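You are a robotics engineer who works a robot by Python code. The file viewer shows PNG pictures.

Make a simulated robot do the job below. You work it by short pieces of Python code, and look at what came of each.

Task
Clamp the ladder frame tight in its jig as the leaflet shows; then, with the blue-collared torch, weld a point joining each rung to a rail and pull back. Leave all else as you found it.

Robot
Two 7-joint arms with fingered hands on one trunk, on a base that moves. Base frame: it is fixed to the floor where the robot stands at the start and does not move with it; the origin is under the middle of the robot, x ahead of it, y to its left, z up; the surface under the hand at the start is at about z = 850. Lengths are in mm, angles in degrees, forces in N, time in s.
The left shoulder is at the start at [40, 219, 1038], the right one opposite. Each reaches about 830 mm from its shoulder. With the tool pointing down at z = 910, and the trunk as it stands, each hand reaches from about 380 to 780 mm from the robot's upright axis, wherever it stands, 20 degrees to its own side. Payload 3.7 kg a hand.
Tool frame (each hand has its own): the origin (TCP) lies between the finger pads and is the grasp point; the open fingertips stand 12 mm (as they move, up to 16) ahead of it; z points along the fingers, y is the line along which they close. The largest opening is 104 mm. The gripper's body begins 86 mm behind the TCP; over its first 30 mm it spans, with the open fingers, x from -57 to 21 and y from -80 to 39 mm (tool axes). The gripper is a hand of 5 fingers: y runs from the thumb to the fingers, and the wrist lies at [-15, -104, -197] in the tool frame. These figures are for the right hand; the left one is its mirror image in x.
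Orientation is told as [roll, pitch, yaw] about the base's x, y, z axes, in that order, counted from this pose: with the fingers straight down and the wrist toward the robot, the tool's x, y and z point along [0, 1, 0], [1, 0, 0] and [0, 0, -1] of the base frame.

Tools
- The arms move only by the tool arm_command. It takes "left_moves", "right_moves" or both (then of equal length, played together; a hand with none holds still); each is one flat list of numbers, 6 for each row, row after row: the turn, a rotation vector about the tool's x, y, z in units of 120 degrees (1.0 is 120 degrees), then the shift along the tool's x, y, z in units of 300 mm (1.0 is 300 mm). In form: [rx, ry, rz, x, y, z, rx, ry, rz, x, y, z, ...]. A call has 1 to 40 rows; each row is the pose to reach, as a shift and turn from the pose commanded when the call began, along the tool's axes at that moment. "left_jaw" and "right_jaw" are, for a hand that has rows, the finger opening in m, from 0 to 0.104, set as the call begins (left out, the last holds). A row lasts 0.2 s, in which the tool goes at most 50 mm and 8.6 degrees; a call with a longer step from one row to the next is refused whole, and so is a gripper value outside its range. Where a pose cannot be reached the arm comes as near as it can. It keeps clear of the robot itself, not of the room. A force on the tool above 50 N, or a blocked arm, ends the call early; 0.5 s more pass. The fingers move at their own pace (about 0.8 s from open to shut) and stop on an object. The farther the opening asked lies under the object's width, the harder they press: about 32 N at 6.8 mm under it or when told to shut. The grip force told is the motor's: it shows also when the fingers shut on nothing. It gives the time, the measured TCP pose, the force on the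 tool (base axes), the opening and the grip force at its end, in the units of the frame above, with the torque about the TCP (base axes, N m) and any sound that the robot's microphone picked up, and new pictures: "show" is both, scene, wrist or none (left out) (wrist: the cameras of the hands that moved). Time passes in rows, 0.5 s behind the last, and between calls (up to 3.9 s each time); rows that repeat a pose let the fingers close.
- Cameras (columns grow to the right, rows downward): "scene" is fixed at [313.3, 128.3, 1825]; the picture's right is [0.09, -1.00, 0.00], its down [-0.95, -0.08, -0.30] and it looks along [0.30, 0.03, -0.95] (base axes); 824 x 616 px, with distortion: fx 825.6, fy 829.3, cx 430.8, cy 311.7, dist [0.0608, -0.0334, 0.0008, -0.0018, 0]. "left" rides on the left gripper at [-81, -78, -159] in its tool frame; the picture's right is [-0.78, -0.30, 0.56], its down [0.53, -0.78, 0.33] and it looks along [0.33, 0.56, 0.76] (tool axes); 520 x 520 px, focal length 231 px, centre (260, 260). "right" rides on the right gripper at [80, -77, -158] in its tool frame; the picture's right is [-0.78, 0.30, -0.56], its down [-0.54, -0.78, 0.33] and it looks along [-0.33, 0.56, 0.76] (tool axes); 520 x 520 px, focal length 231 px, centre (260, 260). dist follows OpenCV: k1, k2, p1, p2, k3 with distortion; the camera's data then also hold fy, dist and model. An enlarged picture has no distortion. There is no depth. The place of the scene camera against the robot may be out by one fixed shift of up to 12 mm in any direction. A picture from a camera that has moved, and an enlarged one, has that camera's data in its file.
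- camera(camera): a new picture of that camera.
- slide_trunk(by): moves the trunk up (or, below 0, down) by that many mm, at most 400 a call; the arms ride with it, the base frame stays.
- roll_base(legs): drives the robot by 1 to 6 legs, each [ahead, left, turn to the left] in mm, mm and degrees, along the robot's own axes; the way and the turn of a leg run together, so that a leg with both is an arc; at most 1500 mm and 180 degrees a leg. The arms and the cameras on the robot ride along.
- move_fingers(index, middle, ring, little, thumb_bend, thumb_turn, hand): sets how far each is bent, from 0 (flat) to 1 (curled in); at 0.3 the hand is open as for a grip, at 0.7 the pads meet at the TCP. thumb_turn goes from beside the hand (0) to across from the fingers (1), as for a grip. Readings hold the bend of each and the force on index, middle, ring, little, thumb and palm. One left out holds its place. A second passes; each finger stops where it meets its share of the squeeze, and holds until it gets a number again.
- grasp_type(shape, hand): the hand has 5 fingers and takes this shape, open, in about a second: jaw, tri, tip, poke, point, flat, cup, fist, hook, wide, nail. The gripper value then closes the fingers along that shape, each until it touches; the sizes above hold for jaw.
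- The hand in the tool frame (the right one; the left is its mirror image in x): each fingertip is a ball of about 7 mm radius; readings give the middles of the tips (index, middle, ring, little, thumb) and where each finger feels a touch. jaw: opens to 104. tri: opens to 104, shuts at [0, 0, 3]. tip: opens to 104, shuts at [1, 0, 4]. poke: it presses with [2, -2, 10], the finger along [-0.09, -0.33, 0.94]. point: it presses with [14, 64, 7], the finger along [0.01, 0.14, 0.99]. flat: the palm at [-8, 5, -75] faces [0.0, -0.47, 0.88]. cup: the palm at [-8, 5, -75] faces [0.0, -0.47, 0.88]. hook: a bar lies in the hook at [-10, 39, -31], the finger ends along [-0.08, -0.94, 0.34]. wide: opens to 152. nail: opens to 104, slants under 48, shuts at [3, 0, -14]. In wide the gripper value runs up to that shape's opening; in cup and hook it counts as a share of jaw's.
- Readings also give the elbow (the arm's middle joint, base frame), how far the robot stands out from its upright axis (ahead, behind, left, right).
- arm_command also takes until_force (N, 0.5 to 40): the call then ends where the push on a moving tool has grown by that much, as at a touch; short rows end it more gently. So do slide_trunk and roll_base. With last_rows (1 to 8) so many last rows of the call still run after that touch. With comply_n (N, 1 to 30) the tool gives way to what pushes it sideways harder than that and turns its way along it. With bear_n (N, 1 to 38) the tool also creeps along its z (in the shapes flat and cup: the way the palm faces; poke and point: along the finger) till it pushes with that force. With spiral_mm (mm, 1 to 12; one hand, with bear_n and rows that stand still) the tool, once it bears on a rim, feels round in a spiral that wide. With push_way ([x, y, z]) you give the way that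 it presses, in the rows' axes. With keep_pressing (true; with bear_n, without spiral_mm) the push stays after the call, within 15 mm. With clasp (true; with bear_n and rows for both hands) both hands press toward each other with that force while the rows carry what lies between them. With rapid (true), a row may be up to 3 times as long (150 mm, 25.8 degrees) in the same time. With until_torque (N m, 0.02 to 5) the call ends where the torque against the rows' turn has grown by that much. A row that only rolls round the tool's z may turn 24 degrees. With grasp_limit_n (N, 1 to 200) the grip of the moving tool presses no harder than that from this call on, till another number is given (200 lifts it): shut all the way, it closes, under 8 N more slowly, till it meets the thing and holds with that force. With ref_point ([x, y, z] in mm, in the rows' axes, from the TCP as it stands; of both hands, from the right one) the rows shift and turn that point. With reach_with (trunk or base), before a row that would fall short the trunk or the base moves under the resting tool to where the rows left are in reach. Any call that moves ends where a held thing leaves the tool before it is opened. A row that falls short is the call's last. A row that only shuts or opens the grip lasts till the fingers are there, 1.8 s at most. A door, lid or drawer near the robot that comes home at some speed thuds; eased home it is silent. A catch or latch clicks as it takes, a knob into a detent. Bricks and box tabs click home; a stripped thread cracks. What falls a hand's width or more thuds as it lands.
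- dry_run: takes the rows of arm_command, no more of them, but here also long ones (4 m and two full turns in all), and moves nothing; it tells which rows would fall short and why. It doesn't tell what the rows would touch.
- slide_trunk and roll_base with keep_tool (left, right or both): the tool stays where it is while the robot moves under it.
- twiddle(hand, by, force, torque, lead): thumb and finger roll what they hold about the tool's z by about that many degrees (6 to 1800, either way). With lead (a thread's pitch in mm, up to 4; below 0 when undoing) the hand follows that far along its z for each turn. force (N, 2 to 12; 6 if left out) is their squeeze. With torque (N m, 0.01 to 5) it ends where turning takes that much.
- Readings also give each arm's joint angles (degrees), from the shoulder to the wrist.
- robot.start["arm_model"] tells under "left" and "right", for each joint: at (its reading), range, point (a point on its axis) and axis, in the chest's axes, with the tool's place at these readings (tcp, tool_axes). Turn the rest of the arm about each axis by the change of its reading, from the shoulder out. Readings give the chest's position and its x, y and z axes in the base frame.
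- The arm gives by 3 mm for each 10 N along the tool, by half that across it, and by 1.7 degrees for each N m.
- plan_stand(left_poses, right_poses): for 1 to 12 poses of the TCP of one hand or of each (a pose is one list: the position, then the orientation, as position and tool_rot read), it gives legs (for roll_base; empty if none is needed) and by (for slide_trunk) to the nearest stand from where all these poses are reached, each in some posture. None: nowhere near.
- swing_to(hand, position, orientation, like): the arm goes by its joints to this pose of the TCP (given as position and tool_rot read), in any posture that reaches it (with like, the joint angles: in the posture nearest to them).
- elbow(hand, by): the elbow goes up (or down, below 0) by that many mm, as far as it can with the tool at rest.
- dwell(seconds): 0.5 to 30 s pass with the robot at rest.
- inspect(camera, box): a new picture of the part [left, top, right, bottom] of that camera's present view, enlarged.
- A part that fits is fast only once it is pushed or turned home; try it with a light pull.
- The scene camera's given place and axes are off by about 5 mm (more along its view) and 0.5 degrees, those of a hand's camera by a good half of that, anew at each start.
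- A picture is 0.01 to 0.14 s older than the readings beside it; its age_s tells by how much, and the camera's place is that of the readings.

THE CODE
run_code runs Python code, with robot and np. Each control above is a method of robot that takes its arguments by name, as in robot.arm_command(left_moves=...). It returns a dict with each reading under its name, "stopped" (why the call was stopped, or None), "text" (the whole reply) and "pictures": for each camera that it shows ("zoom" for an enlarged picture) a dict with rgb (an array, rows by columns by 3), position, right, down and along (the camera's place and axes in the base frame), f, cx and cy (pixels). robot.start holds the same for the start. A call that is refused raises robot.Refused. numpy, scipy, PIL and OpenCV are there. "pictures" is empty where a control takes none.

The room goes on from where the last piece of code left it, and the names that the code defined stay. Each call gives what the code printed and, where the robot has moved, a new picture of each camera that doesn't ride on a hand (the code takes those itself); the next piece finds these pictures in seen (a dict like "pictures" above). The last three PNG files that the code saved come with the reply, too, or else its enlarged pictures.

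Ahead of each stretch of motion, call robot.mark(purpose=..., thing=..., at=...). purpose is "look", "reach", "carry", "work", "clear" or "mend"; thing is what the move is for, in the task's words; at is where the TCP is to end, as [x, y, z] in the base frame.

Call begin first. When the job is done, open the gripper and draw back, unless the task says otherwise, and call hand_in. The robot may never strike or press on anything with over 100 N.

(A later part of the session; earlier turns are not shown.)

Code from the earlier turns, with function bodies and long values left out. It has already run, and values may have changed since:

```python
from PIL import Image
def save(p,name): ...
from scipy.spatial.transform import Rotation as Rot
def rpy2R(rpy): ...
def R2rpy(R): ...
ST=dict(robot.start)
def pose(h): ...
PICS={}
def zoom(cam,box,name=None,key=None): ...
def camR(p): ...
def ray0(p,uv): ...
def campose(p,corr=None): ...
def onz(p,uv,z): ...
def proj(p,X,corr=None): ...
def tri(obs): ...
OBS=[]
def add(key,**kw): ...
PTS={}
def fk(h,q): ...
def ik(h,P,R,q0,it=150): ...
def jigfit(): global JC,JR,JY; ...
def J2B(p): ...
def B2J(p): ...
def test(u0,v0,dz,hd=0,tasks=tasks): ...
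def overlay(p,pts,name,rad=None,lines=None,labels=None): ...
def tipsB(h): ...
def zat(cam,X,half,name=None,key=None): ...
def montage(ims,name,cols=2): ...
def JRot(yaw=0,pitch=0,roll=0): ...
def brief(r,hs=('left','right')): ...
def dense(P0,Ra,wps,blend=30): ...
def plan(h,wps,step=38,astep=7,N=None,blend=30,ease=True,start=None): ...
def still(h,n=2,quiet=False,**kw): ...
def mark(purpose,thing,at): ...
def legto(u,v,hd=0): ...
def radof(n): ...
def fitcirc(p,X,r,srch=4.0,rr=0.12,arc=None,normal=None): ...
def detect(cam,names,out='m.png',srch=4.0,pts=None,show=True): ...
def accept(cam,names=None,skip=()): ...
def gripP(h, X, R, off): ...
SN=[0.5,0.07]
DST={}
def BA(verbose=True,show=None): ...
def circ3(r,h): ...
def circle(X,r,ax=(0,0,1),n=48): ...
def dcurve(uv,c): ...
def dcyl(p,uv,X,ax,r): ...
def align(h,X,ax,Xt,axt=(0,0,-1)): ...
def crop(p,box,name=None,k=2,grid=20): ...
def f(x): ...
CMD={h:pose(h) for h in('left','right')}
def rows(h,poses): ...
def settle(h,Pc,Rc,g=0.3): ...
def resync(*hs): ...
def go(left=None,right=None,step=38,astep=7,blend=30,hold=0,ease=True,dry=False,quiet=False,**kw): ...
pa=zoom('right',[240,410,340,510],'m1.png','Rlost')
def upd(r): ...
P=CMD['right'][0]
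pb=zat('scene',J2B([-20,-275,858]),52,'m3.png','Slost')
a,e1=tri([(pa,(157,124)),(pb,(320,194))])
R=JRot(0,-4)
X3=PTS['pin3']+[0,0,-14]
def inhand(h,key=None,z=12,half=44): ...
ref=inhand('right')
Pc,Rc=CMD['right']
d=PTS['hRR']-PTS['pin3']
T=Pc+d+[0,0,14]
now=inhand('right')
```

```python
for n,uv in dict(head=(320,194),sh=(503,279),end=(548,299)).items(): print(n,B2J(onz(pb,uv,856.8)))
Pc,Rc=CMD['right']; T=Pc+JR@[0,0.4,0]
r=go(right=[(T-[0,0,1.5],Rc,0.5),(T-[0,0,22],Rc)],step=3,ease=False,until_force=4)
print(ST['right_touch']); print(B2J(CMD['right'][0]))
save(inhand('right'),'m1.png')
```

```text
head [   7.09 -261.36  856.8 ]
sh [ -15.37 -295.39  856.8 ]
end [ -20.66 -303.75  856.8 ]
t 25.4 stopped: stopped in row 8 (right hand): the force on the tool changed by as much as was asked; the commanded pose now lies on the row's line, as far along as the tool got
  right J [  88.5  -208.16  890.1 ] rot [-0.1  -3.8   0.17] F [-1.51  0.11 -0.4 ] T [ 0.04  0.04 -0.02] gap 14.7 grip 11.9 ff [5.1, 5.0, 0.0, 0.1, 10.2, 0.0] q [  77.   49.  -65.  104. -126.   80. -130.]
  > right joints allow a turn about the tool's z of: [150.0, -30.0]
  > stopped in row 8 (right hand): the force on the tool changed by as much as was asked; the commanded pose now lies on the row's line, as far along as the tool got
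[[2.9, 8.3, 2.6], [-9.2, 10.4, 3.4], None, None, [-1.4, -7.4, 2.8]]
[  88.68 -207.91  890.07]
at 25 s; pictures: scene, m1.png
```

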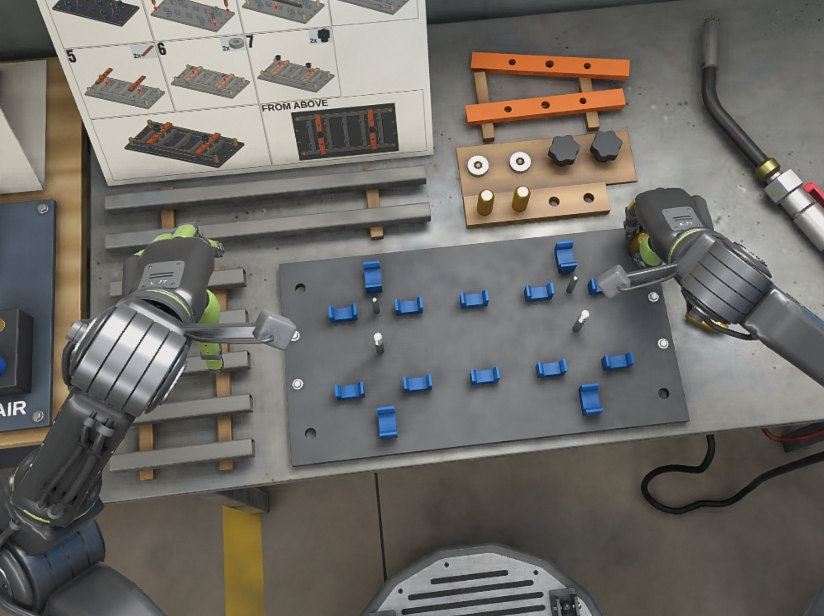

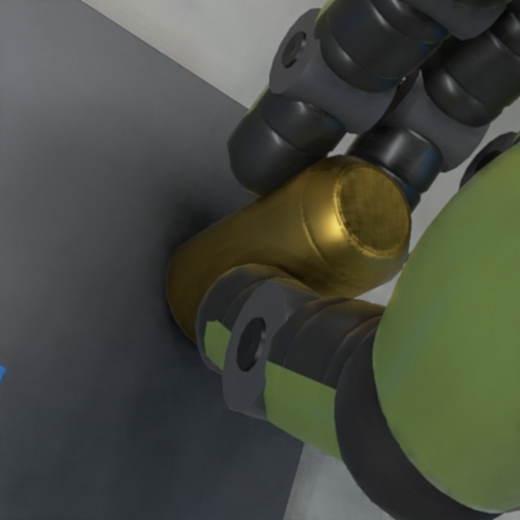

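```python
Pc,Rc=CMD['right']
mark('clear','locating pin',Pc+[0,0,70])
still('right',1,right_jaw=0.04,quiet=True)
go(right=[(Pc+[0,0,30],Rc),(J2B([60,-235,975]),JRot(-12))],step=25)
def chestT():
    A=np.array(ST['chest axes']).T; return np.array(ST['chest position']),A
def ikB(h,P,R,q0=None):
    c,A=chestT(); q,e,m,el=ik(h,A.T@(P-c),A.T@R,q0 if q0 is not None else ST[h+'_joint angles']); return np.round(q),round(e,1),round(m),B2J(c+A@el)
def Ry(a): return Rot.from_euler('y',a,degrees=True).as_matrix()
def Rx(a): return Rot.from_euler('x',a,degrees=True).as_matrix()
def Rz(a): return Rot.from_euler('z',a,degrees=True).as_matrix()
for al in(25,30,35):
    R=JRot(-33.2)@Ry(-al); print(al,'z',JR.T@R[:,2],ikB('right',J2B([0,-272,860]),R), 'cam',B2J(J2B([0,-272,860])+R@[80,-77,-158]))
for yaw in(-60,-45,-30,-15,0,15,30):
    R=JRot(yaw)@Ry(57); print(yaw,'z',JR.T@R[:,2],ikB('right',J2B([-90,-211,890]),R))
detect('scene',['pin1','pin2'],None)
pb2=zat('scene',J2B([-20,-275,858]),52,'m3.png')
```

```text
t 28.2 stopped: None
  right J [  61.03 -235.92  972.9 ] rot [  0.2   -0.3  -11.93] F [ 0.29 -0.06  0.5 ] T [ 0.01  0.01 -0.01] gap 40.6 grip 0.0 ff [0.0, 0.0, 0.0, 0.0, 0.0, 0.0] q [  88.   49.  -62.  103. -119.   98. -123.]
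  > right joints allow a turn about the tool's z of: [120.0, -40.0]
25 z [-0.23 -0.35 -0.91] (array([ 114.,   40., -119.,  109., -111.,   98.,  -90.]), np.float64(0.0), 17, array([-197.75, -394.29, 1131.47])) cam [  11.83 -113.29  969.39]
30 z [-0.27 -0.42 -0.87] (array([ 115.,   36., -122.,  106., -110.,  100.,  -92.]), np.float64(0.0), 15, array([-187.45, -376.29, 1139.14])) cam [  16.76 -105.76  956.83]
35 z [-0.31 -0.48 -0.82] (array([ 115.,   32., -125.,  103., -108.,  101.,  -93.]), np.float64(0.0), 14, array([-177.94, -357.89, 1144.72])) cam [ 21.08 -99.17 943.54]
-60 z [ 0.73  0.42 -0.54] (array([  87.,   76., -108.,  144., -164.,   96.,  -11.]), np.float64(143.9), 0, array([-337.66, -507.24, 1026.21]))
-45 z [ 0.59  0.59 -0.54] (array([  55.,   93.,  -76.,  144., -164.,   62.,  -23.]), np.float64(131.4), 0, array([-431.23, -522.66, 1040.78]))
-30 z [ 0.42  0.73 -0.54] (array([  89.,   99., -105.,  144., -160.,   35.,  -45.]), np.float64(46.3), 0, array([-467.08, -521.03, 1032.79]))
-15 z [ 0.22  0.81 -0.54] (array([  72.,  100.,  -87.,  139., -124.,   15.,  -84.]), np.float64(0.0), 5, array([-466.81, -520.88, 1048.92]))
0 z [ 0.    0.84 -0.54] (array([  82.,   96.,  -94.,  128.,  -56.,   22., -157.]), np.float64(0.0), 15, array([-448.06, -522.42, 1037.77]))
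15 z [-0.22  0.81 -0.54] (array([   1.,   61.,    9.,  116.,  -69.,   63., -157.]), np.float64(0.0), 15, array([-411.19, -483.38,  886.04]))
30 z [-0.42  0.73 -0.54] (array([  18.,   47.,    5.,  105.,  -71.,   88., -164.]), np.float64(0.0), 8, array([-347.72, -438.21,  839.93]))
at 28 s; pictures: scene, m3.png
```

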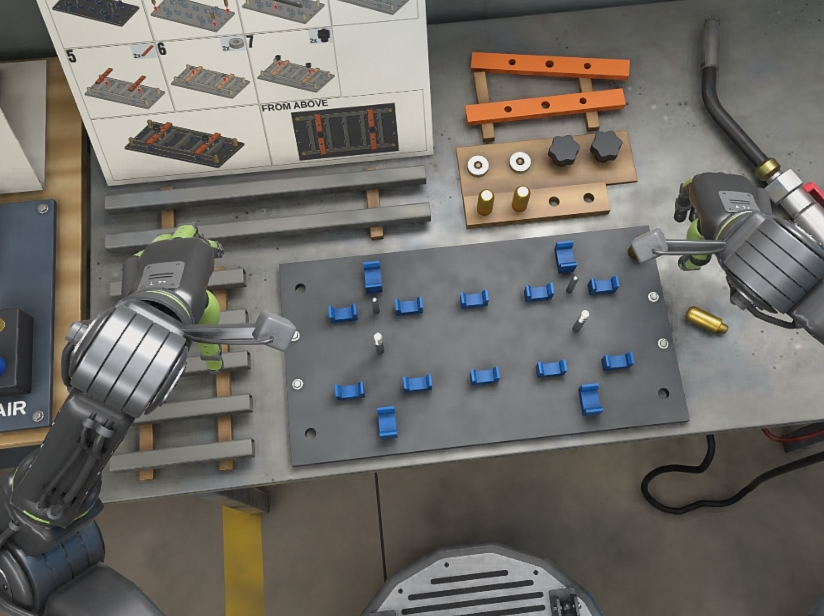

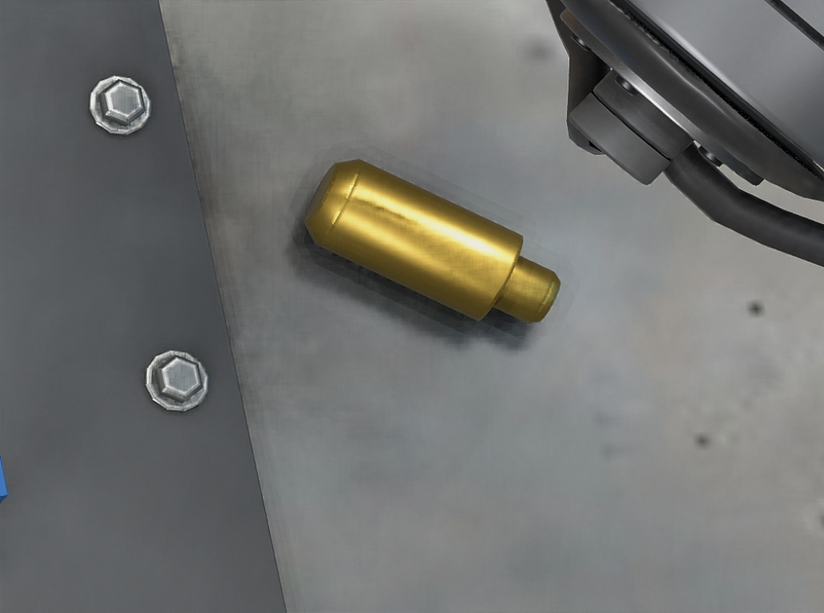

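```python
hd=onz(pb2,(320,194),856.8); en=onz(pb2,(548,299),856.8); hdir=(hd-en)/np.linalg.norm(hd-en)
yawp=-np.degrees(np.arctan2(*(JR.T@hdir)[:2])); print(yawp)
Rp=JRot(yawp)@Ry(-33); Xg=hd-hdir*15
Th=gripP('right',Xg+[0,0,30],Rp,[1,0,4])
mark('mend','locating pin',Th)
r=upd(robot.grasp_type(shape='tip',hand='right')); brief(r,['right']); print(ST['right_fingertips'],ST['right_bend'])
go(right=[(Th+[0,0,40],Rp),(Th,Rp)],dry=True)
```

```text
-33.21047910122992
t 29.1 stopped: None
  right J [  61.11 -236.04  972.9 ] rot [  0.1   -0.3  -11.83] F [0.29 1.37 0.4 ] T [-0.01 -0.01  0.  ] gap 100.1 grip 0.0 ff [0.0, 0.0, 0.0, 0.0, 0.1, 0.0] q [  88.   49.  -62.  103. -119.   98. -124.]
[[1.0, 53.9, 3.8], [-9.1, -4.1, -44.0], [-25.0, -7.0, -49.3], [-36.5, -9.7, -57.2], [0.0, -59.0, 2.2]] [0.32, 0.91, 0.92, 0.93, 0.33, 0.97]
9 rows; every row is in reach
right fingertips at the last pose, as now bent (base frame): [[685.0, -202.0, 885.0], [637.0, -164.0, 930.0], [631.0, -172.0, 945.0], [627.0, -177.0, 957.0], [580.0, -160.0, 887.0]]
at 29 s; pictures: scene
```

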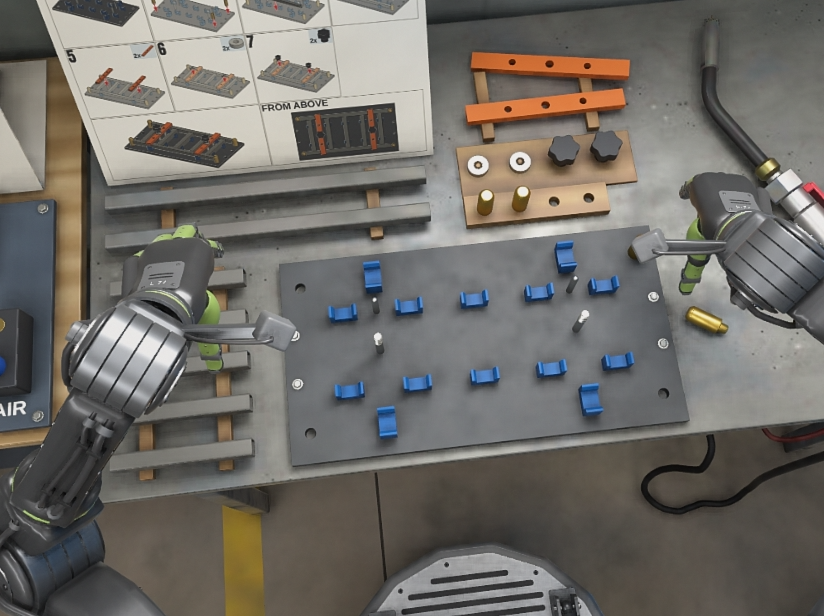

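```python
go(right=[(Th+[0,0,45],Rp),(Th,Rp)],right_jaw=0.036,step=25)
print(ST['right_fingertips'])
p=zat('right',Xg+[0,0,10],60)
ax=-hdir
L=[circle(hd,6.6,ax),circle(hd+ax*4,10,ax),circle(hd+ax*40,10,ax),circle(hd+ax*50,5,ax)]
overlay(p,tipsB('right'),'m1.png',7,lines=L)
save(robot.camera(camera='right')['pictures']['right'],'m2.png')
detect('right',['hFR','studR','pin1','pin2','w1','w2'],'m3.png')
```

```text
t 31.6 stopped: None
  right J [  -1.08 -272.98  889.4 ] rot [-33.    -0.3  -33.33] F [-0.94 -0.11 -0.7 ] T [ 0.02 -0.02  0.01] gap 35.8 grip 0.1 ff [0.0, 0.0, 0.0, 0.0, 0.1, 0.1] q [ 114.   36. -116.  105. -110.  107.  -96.]
  > right joints allow a turn about the tool's z of: [70.0, -60.0]
[[-0.5, 24.8, 4.4], [-9.7, -3.9, -47.2], [-25.0, -7.3, -55.9], [-35.9, -8.0, -62.9], [0.7, -26.2, 3.3]]
at 32 s; pictures: scene, m1.png, m2.png, m3.png
```

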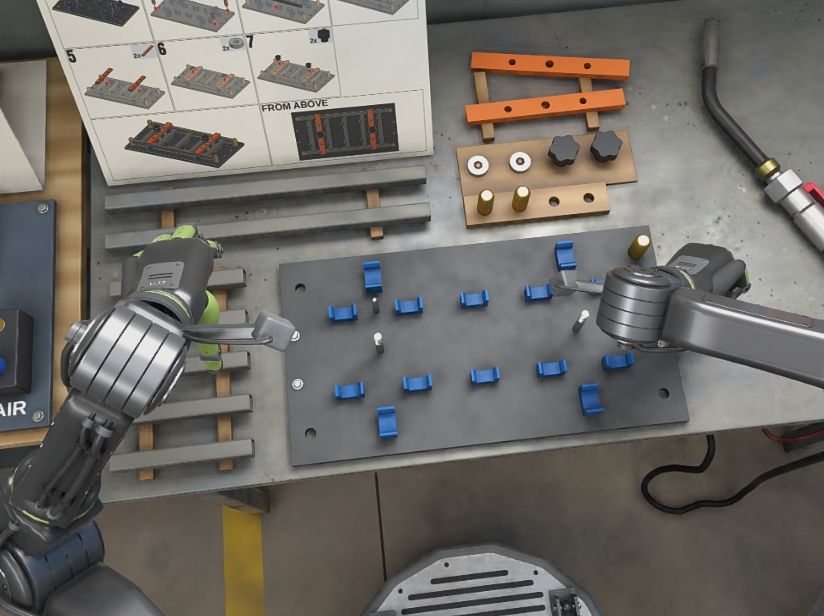

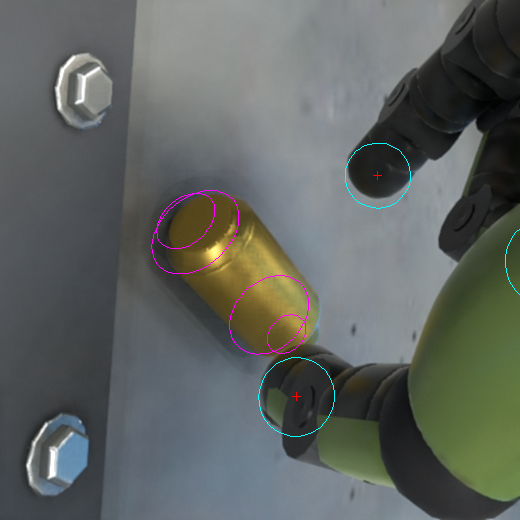

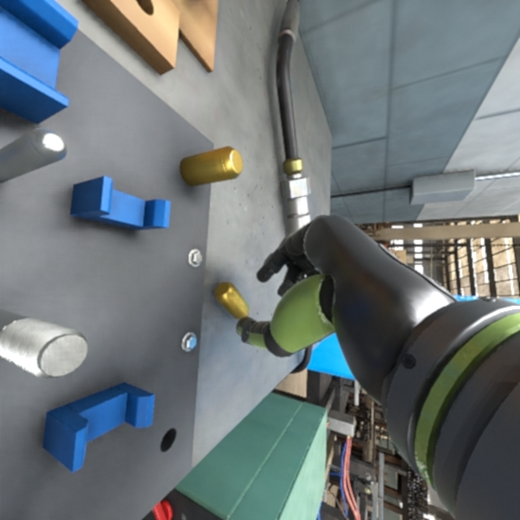

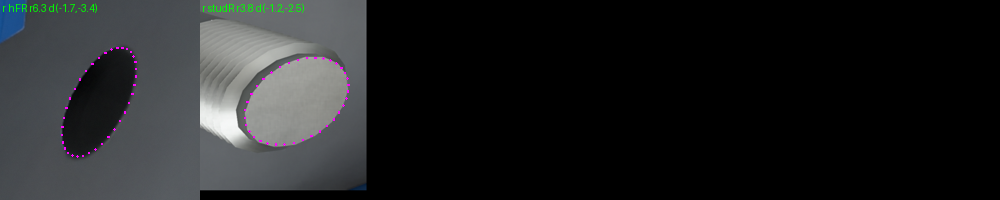

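```python
accept('right'); PICS['r_lie']=p; PICS['s_lie']=pb2
add('r_lie',lhead=(196,224),bR1=(90,91),bR2=(64,453)); add('s_lie',lhead=(320,194),bR1=(122,101),bR2=(180,377)); add('Rlost',lhead=(157,124))
# drop the earlier rough bolt points
OBS[:]=[o for o in OBS if not(o[0] in('S0a','R0a') and o[1] in('bR1','bR2'))]
BA(show=['lhead','hFR','hRR','studR','pin1','pin2','bR1'])
P,Rt=pose('right'); print(B2J(P),B2J(CMD['right'][0]))
```

```text
jig [579.73  86.42   0.  ] 11.877610386305353 res 1.0079354453094709
bR1 [ 655.32 -125.08  863.95] J [  30.44 -222.53  863.95] [0.72 0.66 1.43]
hFR [ 534.98 -138.42  861.79] J [ -90.07 -210.82  861.79] [0.82 0.7  1.41]
hRR [ 711.39 -101.57  861.79] J [  90.15 -211.06  861.79] [0.68 0.61 1.41]
lhead [ 640.42 -167.77  859.06] J [   7.07 -261.24  859.06] [0.76 0.74 1.46]
pin1 [752.3   91.92 903.46] J [170.   -30.14 903.46] [0.65 0.63 1.41]
pin2 [761.91  47.81 903.44] J [170.33 -75.28 903.44] [0.64 0.6  1.42]
studR [604.3  -30.96 925.22] J [  -0.11 -119.92  925.22] [0.69 0.6  1.33]
{'scene': array([-2.79,  7.01, -8.28,  0.12,  0.53, -0.44]), 'left': array([ 0.  , -2.41,  2.78, -0.27, -0.12, -0.18]), 'right': array([  0.19,   1.19, -10.13,  -0.24,  -0.2 ,   0.09])} cost 41.54875339809321
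('left', 478.1, 264.7, 1204.5) dJ [ 0.38 -0.27  0.08] [0.01 0.01 0.01]
('right', 555.9, 13.3, 1218.0) dJ [ 1.24  0.41 -0.44] [-0.02  0.05  0.09]
('right', 686.0, 25.3, 1097.8) dJ [-0.62  0.18 -1.28] [ 0.05  0.02 -0.05]
('right', 691.3, 24.4, 1049.8) dJ [-0.28 -0.72  0.03] [ 0.03 -0.09 -0.03]
('right', 621.5, -35.7, 1070.3) dJ [ 0.12 -0.88  0.86] [-0.02 -0.03 -0.06]
('right', 670.1, 67.2, 1078.0) dJ [-0.05  0.96  1.36] [-0.03 -0.    0.04]
('right', 620.5, -10.7, 979.1) dJ [-0.02  0.66 -0.49] [ 0.03  0.   -0.02]
('right', 604.3, -26.2, 1027.9) dJ [ 0.08 -0.11  0.1 ] [-0. -0.  0.]
rms 0.46574923320685185 []
[  -0.81 -272.9   889.4 ] [  -0.34 -272.76  890.31]
at 32 s; pictures: none, as the robot has not moved
```

```python
hd=PTS['lhead'].copy(); hd[2]=859.6; Xg=hd-hdir*16
Tg=gripP('right',Xg,Rp,[0.2,-0.5,4])
mark('mend','locating pin',Tg)
go(right=[(Tg+[0,0,14],Rp),(Tg,Rp)],step=6,blend=5,until_force=5)
r=still('right',2,right_jaw=0.0145,grasp_limit_n=10)
print(ST['right_touch'],ST['right_fingertips'],ST['right_bend'])
ref=inhand('right',z=5); overlay(ref,tipsB('right'),'m1.png',7)
```

```text
t 33.3 stopped: None
  right J [  -0.96 -273.58  862.9 ] rot [-32.8   -0.2  -33.38] F [0.63 0.07 0.8 ] T [-0.04 -0.    0.  ] gap 36.0 grip 0.1 ff [0.0, 0.0, 0.0, 0.1, 0.1, 0.1] q [ 114.   35. -121.  105. -110.  102.  -93.]
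  > right joints allow a turn about the tool's z of: [70.0, -60.0]
t 35.0 stopped: None
  right J [  -1.11 -273.35  862.9 ] rot [-32.8   -0.2  -33.38] F [-0.49  0.1   0.4 ] T [-0.01 -0.01  0.03] gap 17.8 grip 9.9 ff [8.2, 0.0, 0.1, 0.0, 7.8, 0.0] q [ 114.   35. -121.  105. -110.  103.  -93.]
  > right joints allow a turn about the tool's z of: [70.0, -60.0]
[[1.0, 9.0, 3.0], None, None, None, [-0.3, -10.4, 3.5]] [[-0.3, 13.6, 4.2], [-7.6, -3.1, -54.5], [-24.6, -7.2, -62.7], [-36.7, -7.9, -66.6], [-0.2, -16.4, 3.2]] [0.65, 0.97, 1.0, 1.0, 0.63, 1.0]
at 35 s; pictures: scene, m1.png
```

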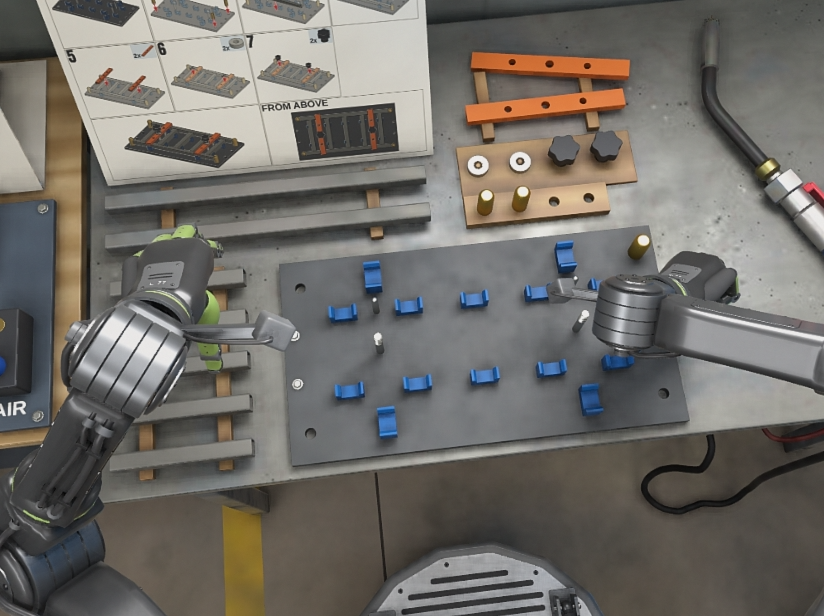

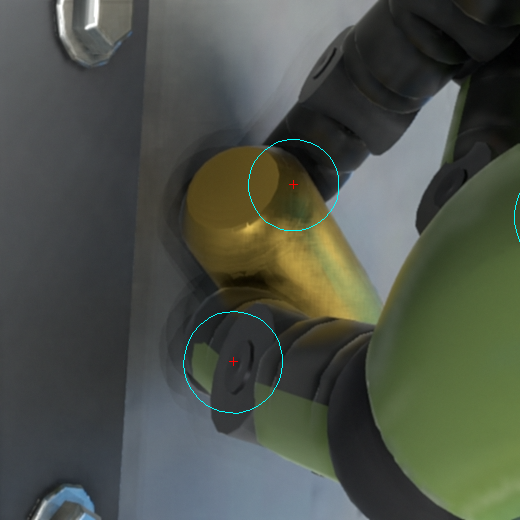

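```python
Pc,Rc=CMD['right']
a_t=Rc.T@(-hdir); head_t=Rc.T@(hd-Pc); head_t[1]=-0.7; print(a_t,head_t)
bot_t=head_t+50*a_t
for yaw in (0,8):
    Rq=JRot(yaw)@Ry(57); Tq=gripP('right',PTS['hFR']+[0,0,10],Rq,bot_t); print(B2J(Tq),Rq@a_t)
    go(right=[(Pc+[0,0,45],Rc,20),(Tq+[0,0,45],Rq,20),(Tq,Rq)],dry=True)
    q=ST['right_joint angles']
    for Pp,Rr in plan('right',[(Pc+[0,0,45],Rc,20),(Tq+[0,0,45],Rq,20),(Tq,Rq)],start=CMD['right'])[::3]:
        o=ikB('right',Pp,Rr,q); q=o[0]; print(o)
```

```text
[-0.84  0.    0.54] [13.78 -0.7  -4.86]
[ -89.4  -214.2   907.58] [ 0. -0. -1.]
18 rows; every row is in reach
right fingertips at the last pose, as now bent (base frame): [[550.0, -135.0, 904.0], [544.0, -190.0, 929.0], [543.0, -207.0, 919.0], [544.0, -217.0, 913.0], [520.0, -142.0, 905.0]]
(array([ 117.,   34., -124.,  105., -107.,  101.,  -94.]), np.float64(0.0), 14, array([-187.43, -365.99, 1150.25]))
(array([ 121.,   44., -115.,  111., -105.,   99.,  -97.]), np.float64(0.0), 16, array([-225.53, -411.69, 1152.56]))
(array([ 113.,   61.,  -98.,  120., -105.,   91., -101.]), np.float64(0.0), 24, array([-277.28, -471.36, 1100.78]))
(array([  97.,   76.,  -78.,  126.,  -99.,   77., -107.]), np.float64(0.0), 18, array([-339.32, -505.9 , 1051.94]))
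(array([  78.,   89.,  -64.,  128.,  -86.,   53., -118.]), np.float64(0.0), 16, array([-410.37, -520.23, 1039.85]))
(array([  84.,   97.,  -85.,  128.,  -57.,   30., -148.]), np.float64(0.0), 16, array([-454.28, -520.7 , 1040.24]))
[ -88.94 -214.07  907.58] [ 0. -0. -1.]
19 rows; every row is in reach
right fingertips at the last pose, as now bent (base frame): [[549.0, -133.0, 904.0], [551.0, -189.0, 929.0], [553.0, -205.0, 919.0], [555.0, -215.0, 913.0], [521.0, -144.0, 905.0]]
(array([ 117.,   34., -124.,  105., -107.,  101.,  -94.]), np.float64(0.0), 14, array([-187.32, -366.  , 1150.  ]))
(array([ 121.,   44., -116.,  111., -105.,   99.,  -98.]), np.float64(0.0), 16, array([-223.41, -408.86, 1153.73]))
(array([ 114.,   60.,  -99.,  118., -104.,   91., -104.]), np.float64(0.0), 24, array([-271.57, -466.8 , 1105.13]))
(array([  99.,   73.,  -81.,  123.,  -97.,   79., -112.]), np.float64(0.0), 21, array([-326.39, -501.11, 1057.73]))
(array([  80.,   84.,  -65.,  124.,  -83.,   60., -124.]), np.float64(0.0), 20, array([-386.07, -517.36, 1036.79]))
(array([  73.,   92.,  -69.,  122.,  -55.,   41., -152.]), np.float64(0.0), 20, array([-428.01, -521.13, 1041.77]))
(array([  80.,   93.,  -88.,  121.,  -43.,   33., -170.]), np.float64(0.0), 2, array([-433.44, -521.25, 1037.03]))
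at 35 s; pictures: scene
```

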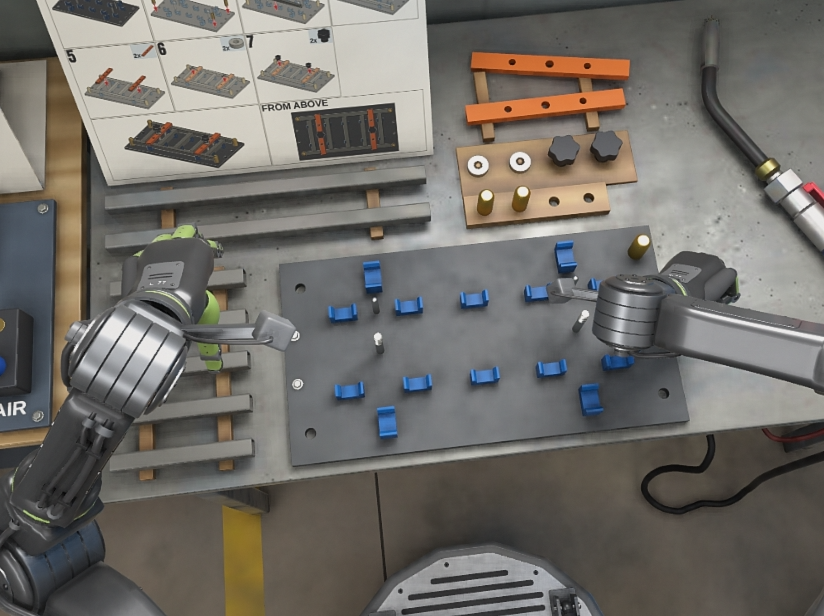

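```python
Rq=JRot(0)@Ry(57); Tq=gripP('right',PTS['hFR']+[0,0,12],Rq,bot_t)
mark('mend','locating pin',Tq-[0,0,22])
r=go(right=[(Pc+[0,0,45],Rc,20),(Tq+[0,0,45],Rq,20),(Tq,Rq)],step=22,astep=6)
print(ST['right_touch'],ST['right_fingertips'],ST['right_elbow'])
P,Rt=pose('right'); hd2=P+Rt@head_t; ax=Rt@a_t
def pinlines(hd,ax): return [circle(hd,6.6,ax),circle(hd+ax*4,10,ax),circle(hd+ax*40,10,ax),circle(hd+ax*50,5,ax)]
p=zat('right',hd2+ax*25,50); p2=zat('scene',hd2+ax*30,52)
L=pinlines(hd2,ax)+[circle(PTS['hFR'],6.5)]
overlay(p,[],'m1.png',lines=L); overlay(p2,[],'m2.png',lines=L)
```

```text
t 40.7 stopped: None
  right J [ -88.66 -213.44  907.1 ] rot [56.8   0.3  -0.28] F [ 0.15 -0.75 -0.8 ] T [-0.02 -0.01 -0.01] gap 17.5 grip 10.0 ff [7.7, 0.0, 0.0, 0.1, 7.7, 0.0] q [ 107.   98. -112.  128.  -62.   28. -148.]
  > right joints allow a turn about the tool's z of: [330.0, 0.0]
[[-1.1, 9.2, 2.4], None, None, None, [0.3, -10.7, 2.9]] [[-0.3, 13.6, 4.2], [-7.7, -2.1, -59.5], [-24.1, -5.0, -66.4], [-36.5, -5.5, -70.6], [-0.2, -16.4, 3.2]] [242.4, -516.2, 1023.2]
at 41 s; pictures: scene, m1.png, m2.png
```

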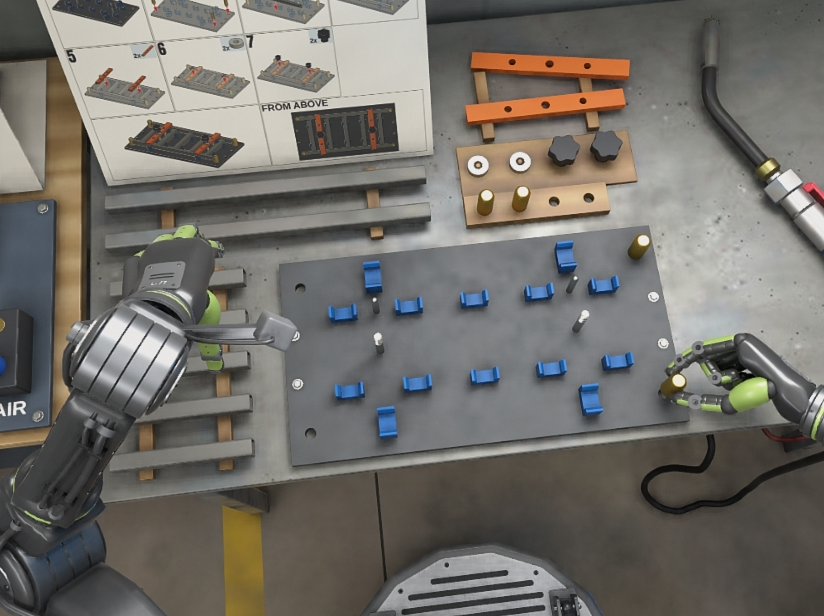

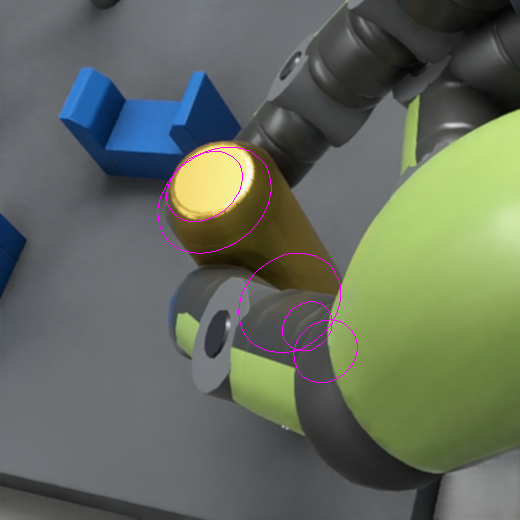

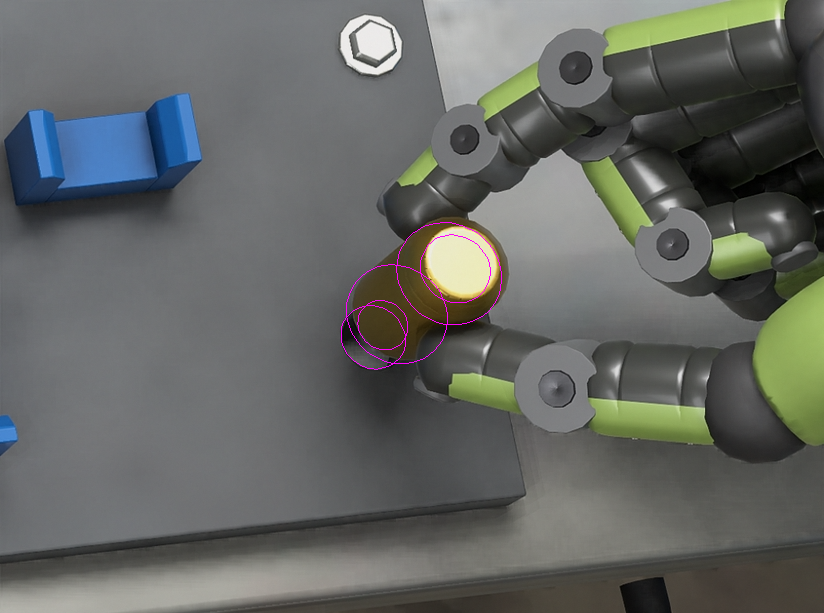

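```python
detect('right',['studR','hRR','hFL','studL','hRL'],'m3.png')
u1=fitcirc(p,hd2,6.6)[0];u2=fitcirc(p2,hd2,6.6)[0]; top,e=tri([(p,u1),(p2,u2)]); print(u1,u2,B2J(top),e,B2J(hd2))
montage([crop(p2,(320,200,520,390),None,3),crop(p,(150,130,350,320),None,3)],'m1.png')
```

```text
[211.17 179.38] [460.94 262.55] [ -88.29 -211.11  921.76] [0.01, 0.01] [ -89.27 -209.96  921.3 ]
at 41 s; pictures: m3.png, m1.png
```

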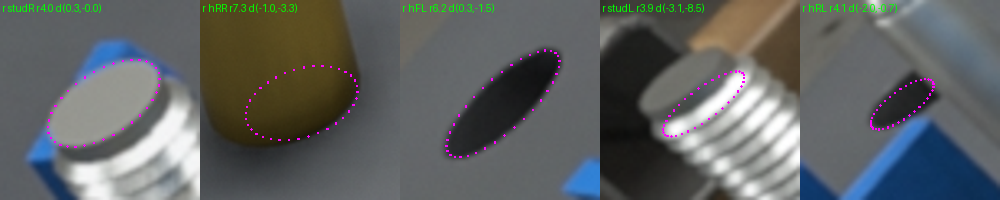

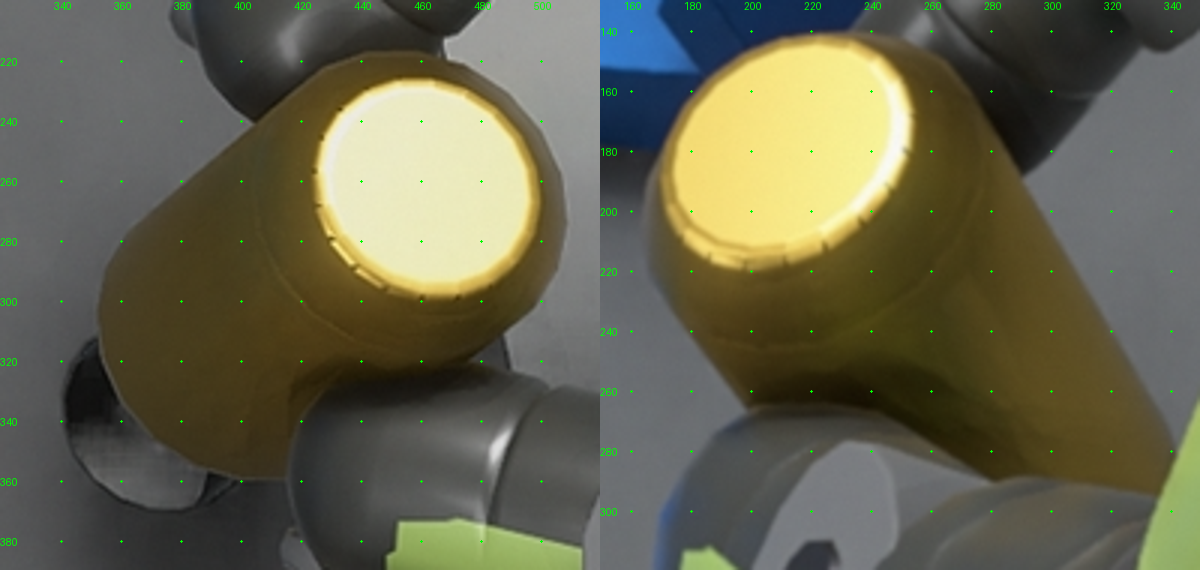

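```python
accept('right',names=['studR','hFL'])
sh=onz(p2,(402.5,309),top[2]-40); ax=(sh-top)/np.linalg.norm(sh-top); bot=top+50*ax
hv=onz(p2,(372.5,338),PTS['hFR'][2])
print(B2J(sh),JR.T@ax,B2J(bot),B2J(hv),B2J(PTS['hFR']))
d=PTS['hFR']-bot; d[2]=0; Pc,Rc=CMD['right']; T=Pc+d
r=go(right=[(T-[0,0,4],Rc,2),(T-[0,0,24],Rc)],step=3,ease=False,until_force=3.5)
print(ST['right_touch']); print(B2J(CMD['right'][0]))
p2=zat('scene',PTS['hFR']+[0,0,20],52); overlay(p2,[],'m2.png',lines=pinlines(PTS['hFR']+[0,0,40],np.array([0,0,-1.]))[:3])
```

```text
[ -88.62 -211.32  881.76] [-0.01 -0.01 -1.  ] [ -88.7  -211.38  871.77] [ -90.17 -210.63  861.79] [ -90.07 -210.82  861.79]
t 43.2 stopped: stopped in row 9 (right hand): the force on the tool changed by as much as was asked; the commanded pose now lies on the row's line, as far along as the tool got
  right J [ -90.29 -213.41  887.1 ] rot [56.8   0.4  -0.38] F [0.75 0.15 0.2 ] T [-0.   -0.01  0.  ] gap 18.3 grip 9.9 ff [8.4, 0.1, 0.0, 0.0, 8.0, 0.0] q [ 104.   97. -115.  128.  -61.   24. -153.]
  > right joints allow a turn about the tool's z of: [0.0, 0.0]
  > stopped in row 9 (right hand): the force on the tool changed by as much as was asked; the commanded pose now lies on the row's line, as far along as the tool got
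[[0.4, 9.1, 2.9], None, None, None, [1.4, -9.5, 1.7]]
[ -90.47 -213.41  887.1 ]
at 43 s; pictures: scene, m2.png
```

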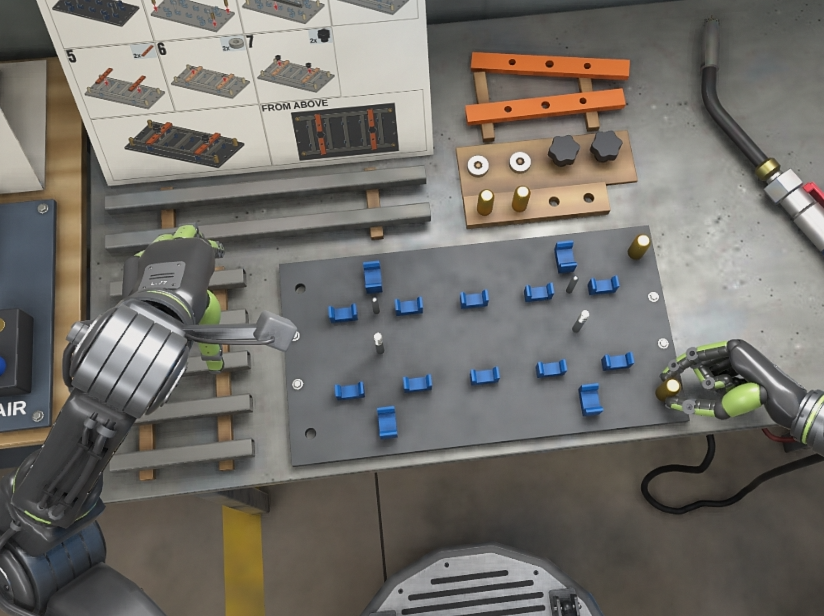

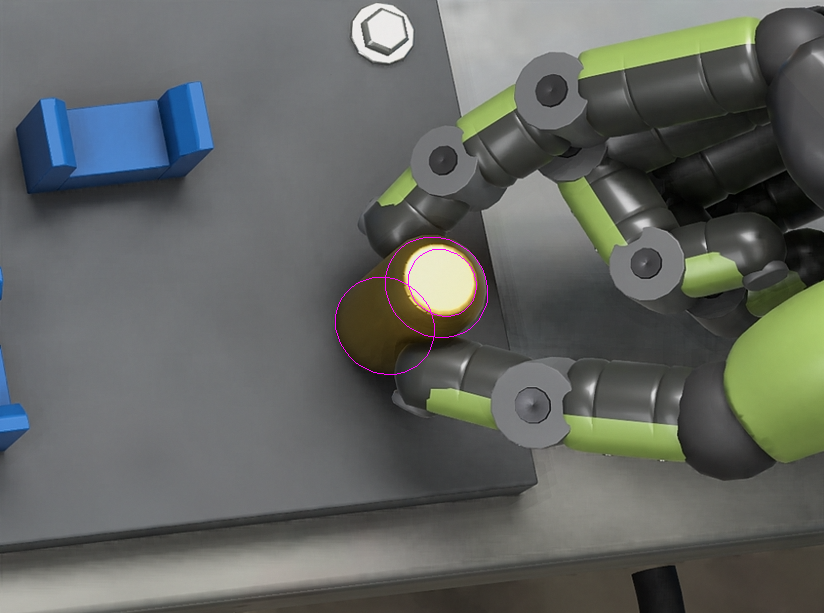

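```python
Pc,Rc=CMD['right']; resync('left')
mark('clear','locating pin',J2B([-20,-340,1010]))
still('right',1,right_jaw=0.04,quiet=True)
RL=JRot(-10,-4); TL=gripP('left',PTS['pin1']+[0,0,24],RL,[2.5,1.5,0])
W=dict(right=[(Pc+JR@[0,-25,35],Rc,20),(J2B([-20,-340,1010]),JRot(0)@Ry(15))],left=[(TL+[0,0,50],RL),(TL,RL)])
go(**W,dry=True)
mark('reach','locating pin',TL)
go(**W,left_jaw=0.038)
detect('left',['pin1','pin2','w1','w2','bn1','bn2','bn3','studR'],'m1.png')
p=inhand('left',z=20,half=60); overlay(p,tipsB('left'),'m2.png',7)
```

```text
13 rows; every row is in reach
left fingertips at the last pose, as now bent (base frame): [[807.0, 87.0, 928.0], [808.0, 104.0, 927.0], [808.0, 121.0, 931.0], [803.0, 135.0, 950.0], [690.0, 89.0, 921.0]]
right fingertips at the last pose, as now bent (base frame): [[656.0, -244.0, 1006.0], [630.0, -272.0, 1053.0], [631.0, -290.0, 1057.0], [633.0, -303.0, 1060.0], [602.0, -256.0, 1007.0]]
t 48.6 stopped: None
  left J [166.69 -30.38 925.2 ] rot [ 0.   -3.9  -9.88] F [-0.89 -0.32  0.1 ] T [-0.03 -0.04  0.  ] gap 37.3 grip 0.1 ff [0.0, 0.0, 0.0, 0.0, 0.0, 0.1] q [ 88.   3. -68.  62.  48. -79.  45.]
  right J [ -19.64 -339.55 1009.9 ] rot [15.2  -0.2   0.12] F [-0.69  0.14 -0.3 ] T [-0.   -0.02  0.01] gap 43.0 grip 0.0 ff [0.1, 0.0, 0.0, 0.1, 0.1, 0.0] q [ 119.   80.  -92.  106.  -83.   75. -147.]
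  > left joints allow a turn about the tool's z of: [70.0, -50.0]
  > right joints allow a turn about the tool's z of: [140.0, -10.0]
at 49 s; pictures: scene, m1.png, m2.png
```

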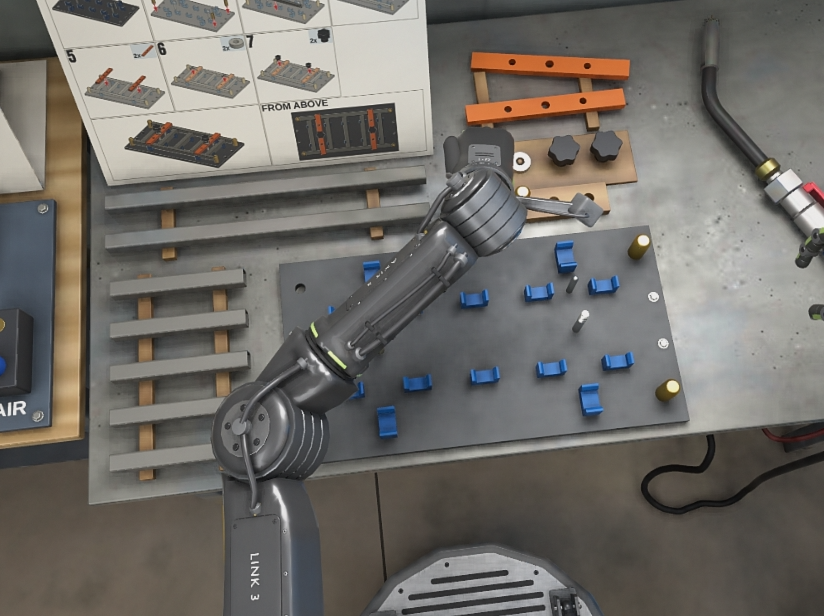

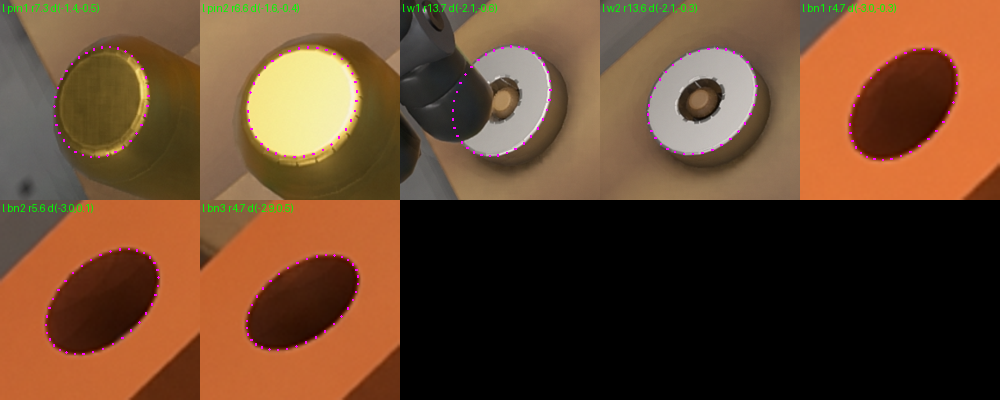

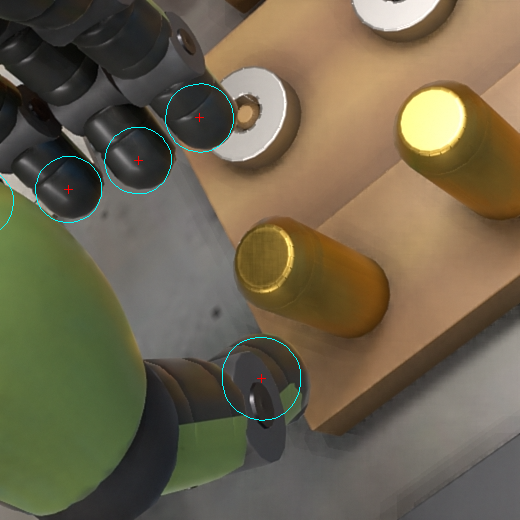

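```python
accept('left',skip=['pin1','w1']); BA(show=['pin1','pin2','hRL','hFL'])
def vis(h):
    # tool pose corrected by this stand's fitted offset
    p=dict(robot.camera(camera=h)['pictures'][h]); k=(h,)+tuple(float(v) for v in np.round(p['position'],1)); P,Rt=pose(h)
    if k in DST: return P+camR(p)@DST[k][:3]
    return P
print(B2J(vis('left')),B2J(CMD['left'][0]))
CMD['left']=((vis('left')+CMD['left'][0])/2,CMD['left'][1])
T=gripP('left',PTS['pin1']+[0,0,-15],RL,[2.5,2,4])
mark('reach','locating pin',T)
go(left=[(T+[0,0,22],RL),(T,RL)],step=14,blend=8)
r=still('left',2,left_jaw=0.011,grasp_limit_n=12)
print(ST['left_touch'],ST['left_fingertips'],circ3(r,'left'))
ref=inhand('left'); save(ref,'m1.png')
```

```text
jig [579.73  86.62   0.  ] 11.821350254412026 res 1.066860525815656
hFL [448.41 274.67 861.46] J [-90.01 210.96 861.46] [0.85 0.83 0.91]
hRL [624.74 311.5  861.47] J [ 90.12 210.89 861.47] [0.81 0.82 0.91]
pin1 [752.37  91.96 903.2 ] J [170.07 -30.14 903.2 ] [0.64 0.56 0.9 ]
pin2 [761.95  47.81 903.18] J [170.4  -75.32 903.18] [0.63 0.54 0.92]
{'scene': array([-2.39,  5.94, -8.77,  0.06,  0.5 , -0.39]), 'left': array([-0.52, -2.78,  2.58, -0.26, -0.13, -0.11]), 'right': array([  0.25,   1.21, -10.02,  -0.28,  -0.25,   0.14])} cost 43.353740505216045
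('right', 686.0, 25.3, 1097.8) dJ [-0.55  0.13 -1.3 ] [ 0.05  0.02 -0.05]
('right', 691.3, 24.4, 1049.8) dJ [-0.23 -0.73 -0.01] [ 0.03 -0.09 -0.02]
('right', 621.5, -35.7, 1070.3) dJ [ 0.1  -0.84  0.84] [-0.02 -0.03 -0.06]
('right', 670.1, 67.2, 1078.0) dJ [0.03 0.95 1.38] [-0.03  0.    0.04]
('right', 620.5, -10.7, 979.1) dJ [-0.1   0.78 -0.61] [ 0.03  0.01 -0.01]
('right', 604.3, -26.2, 1027.9) dJ [ 0.02 -0.08  0.07] [-0. -0.  0.]
('right', 479.7, -243.3, 1062.4) dJ [-0.1  -0.04 -0.03] [0.01 0.01 0.  ]
('left', 662.7, 6.0, 1079.1) dJ [0.24 0.09 0.79] [-0.01 -0.05 -0.01]
rms 0.45754826547939265 []
[166.91 -30.32 925.99] [167.66 -31.78 926.71]
t 49.8 stopped: None
  left J [164.7  -32.04 892.9 ] rot [ 0.1  -4.1  -9.92] F [ 0.38  0.84 -0.2 ] T [ 0.01 -0.    0.01] gap 37.3 grip 0.0 ff [0.0, 0.1, 0.0, 0.0, 0.1, 0.0] q [ 84.   3. -69.  64.  45. -77.  47.]
  > left joints allow a turn about the tool's z of: [70.0, -60.0]
t 51.1 stopped: None
  left J [164.6  -32.02 892.7 ] rot [ 0.1  -3.9  -9.82] F [ 0.69 -0.14 -0.6 ] T [ 0.01 -0.   -0.01] gap 17.4 grip 12.0 ff [5.6, 2.7, 0.0, 0.1, 8.1, 0.0] q [ 84.   3. -69.  64.  45. -77.  47.]
  > left joints allow a turn about the tool's z of: [70.0, -60.0]
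[[-3.7, 11.4, 3.4], [8.3, 10.1, 3.5], None, None, [0.4, -7.3, 0.9]] [[-5.5, 14.7, 3.3], [11.8, 14.3, 3.3], [27.6, 9.8, -0.4], [42.6, 11.9, -11.2], [-0.5, -13.4, 2.3]] (array([1.43, 2.73]), np.float64(10.0782819261107))
at 51 s; pictures: scene, m1.png
```

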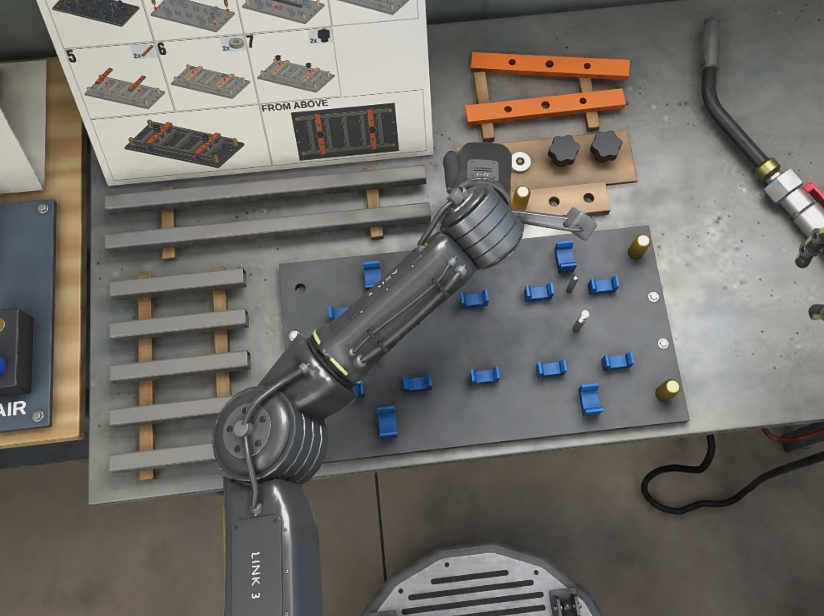

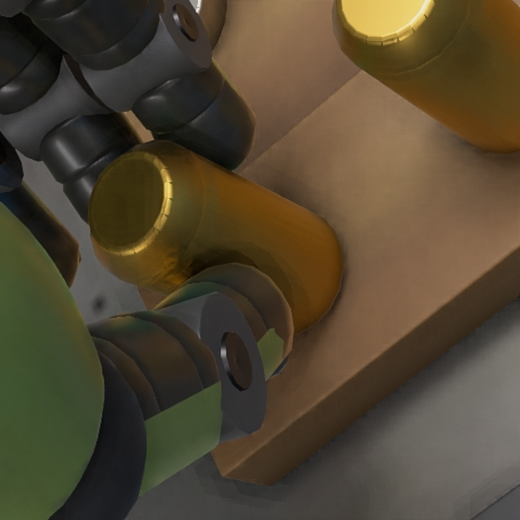

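```python
def pin_ref(h,name):
    p=inhand(h); uv=fitcirc(p,PTS[name],6.6,srch=4,rr=0.03)[0]; top=onz(p,uv,PTS[name][2]); P,Rt=pose(h)
    print('pin seen',uv,B2J(top)); return p,Rt.T@(top-P),Rt.T@np.array([0,0,-1.])
def pin_check(h,hole,top_t,ax_t,arc,ref):
    p=inhand(h); P,Rt=pose(h); top=P+Rt@top_t; ax=Rt@ax_t; bot=top+50*ax
    uv=fitcirc(p,PTS[hole],6.5,srch=4,rr=0.03,arc=arc)[0]; hv=onz(p,uv,PTS[hole][2])
    print('bot',B2J(bot),'hole seen',B2J(hv))
    montage([Image.fromarray(ref['rgb']),overlay(p,[],None,lines=pinlines(top,ax)+[circle(hv,6.5)])],'m1.png')
    d=hv-bot; d[2]=0; return d,bot[2]-PTS[hole][2]
ref,top_t,ax_t=pin_ref('left','pin1')
Pc,Rc=CMD['left']; d=PTS['hRL']-PTS['pin1']; d[2]=0
T=Pc+d+[0,0,16]
mark('carry','locating pin',T-[0,0,18])
r=go(left=[(Pc+[0,0,66],Rc,20),(T+[0,0,50],Rc,20),(T,Rc)],step=32)
print(ST['left_touch'])
dd,hh=pin_check('left','hRL',top_t,ax_t,(-200,-20),ref); print(JR.T@dd,hh)
```

```text
pin seen [124.45 202.54] [172.05 -27.46 903.2 ]
t 55.0 stopped: None
  left J [ 86.17 207.83 907.6 ] rot [ 0.   -3.9  -9.82] F [-0.02 -0.1  -1.6 ] T [-0.03 -0.    0.01] gap 16.7 grip 11.8 ff [5.7, 2.8, 0.0, 0.0, 8.1, 0.0] q [ 76.  46. -59. 103.  58. -81.  40.]
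  > left joints allow a turn about the tool's z of: [120.0, -150.0]
[[-4.3, 10.9, 2.7], [8.2, 10.3, 2.7], None, None, [-0.1, -7.7, 1.6]]
bot [ 93.61 212.32 868.09] hole seen [ 89.75 210.5  861.47]
[-3.87 -1.82  0.  ] 6.615296675659238
at 55 s; pictures: scene, m1.png
```

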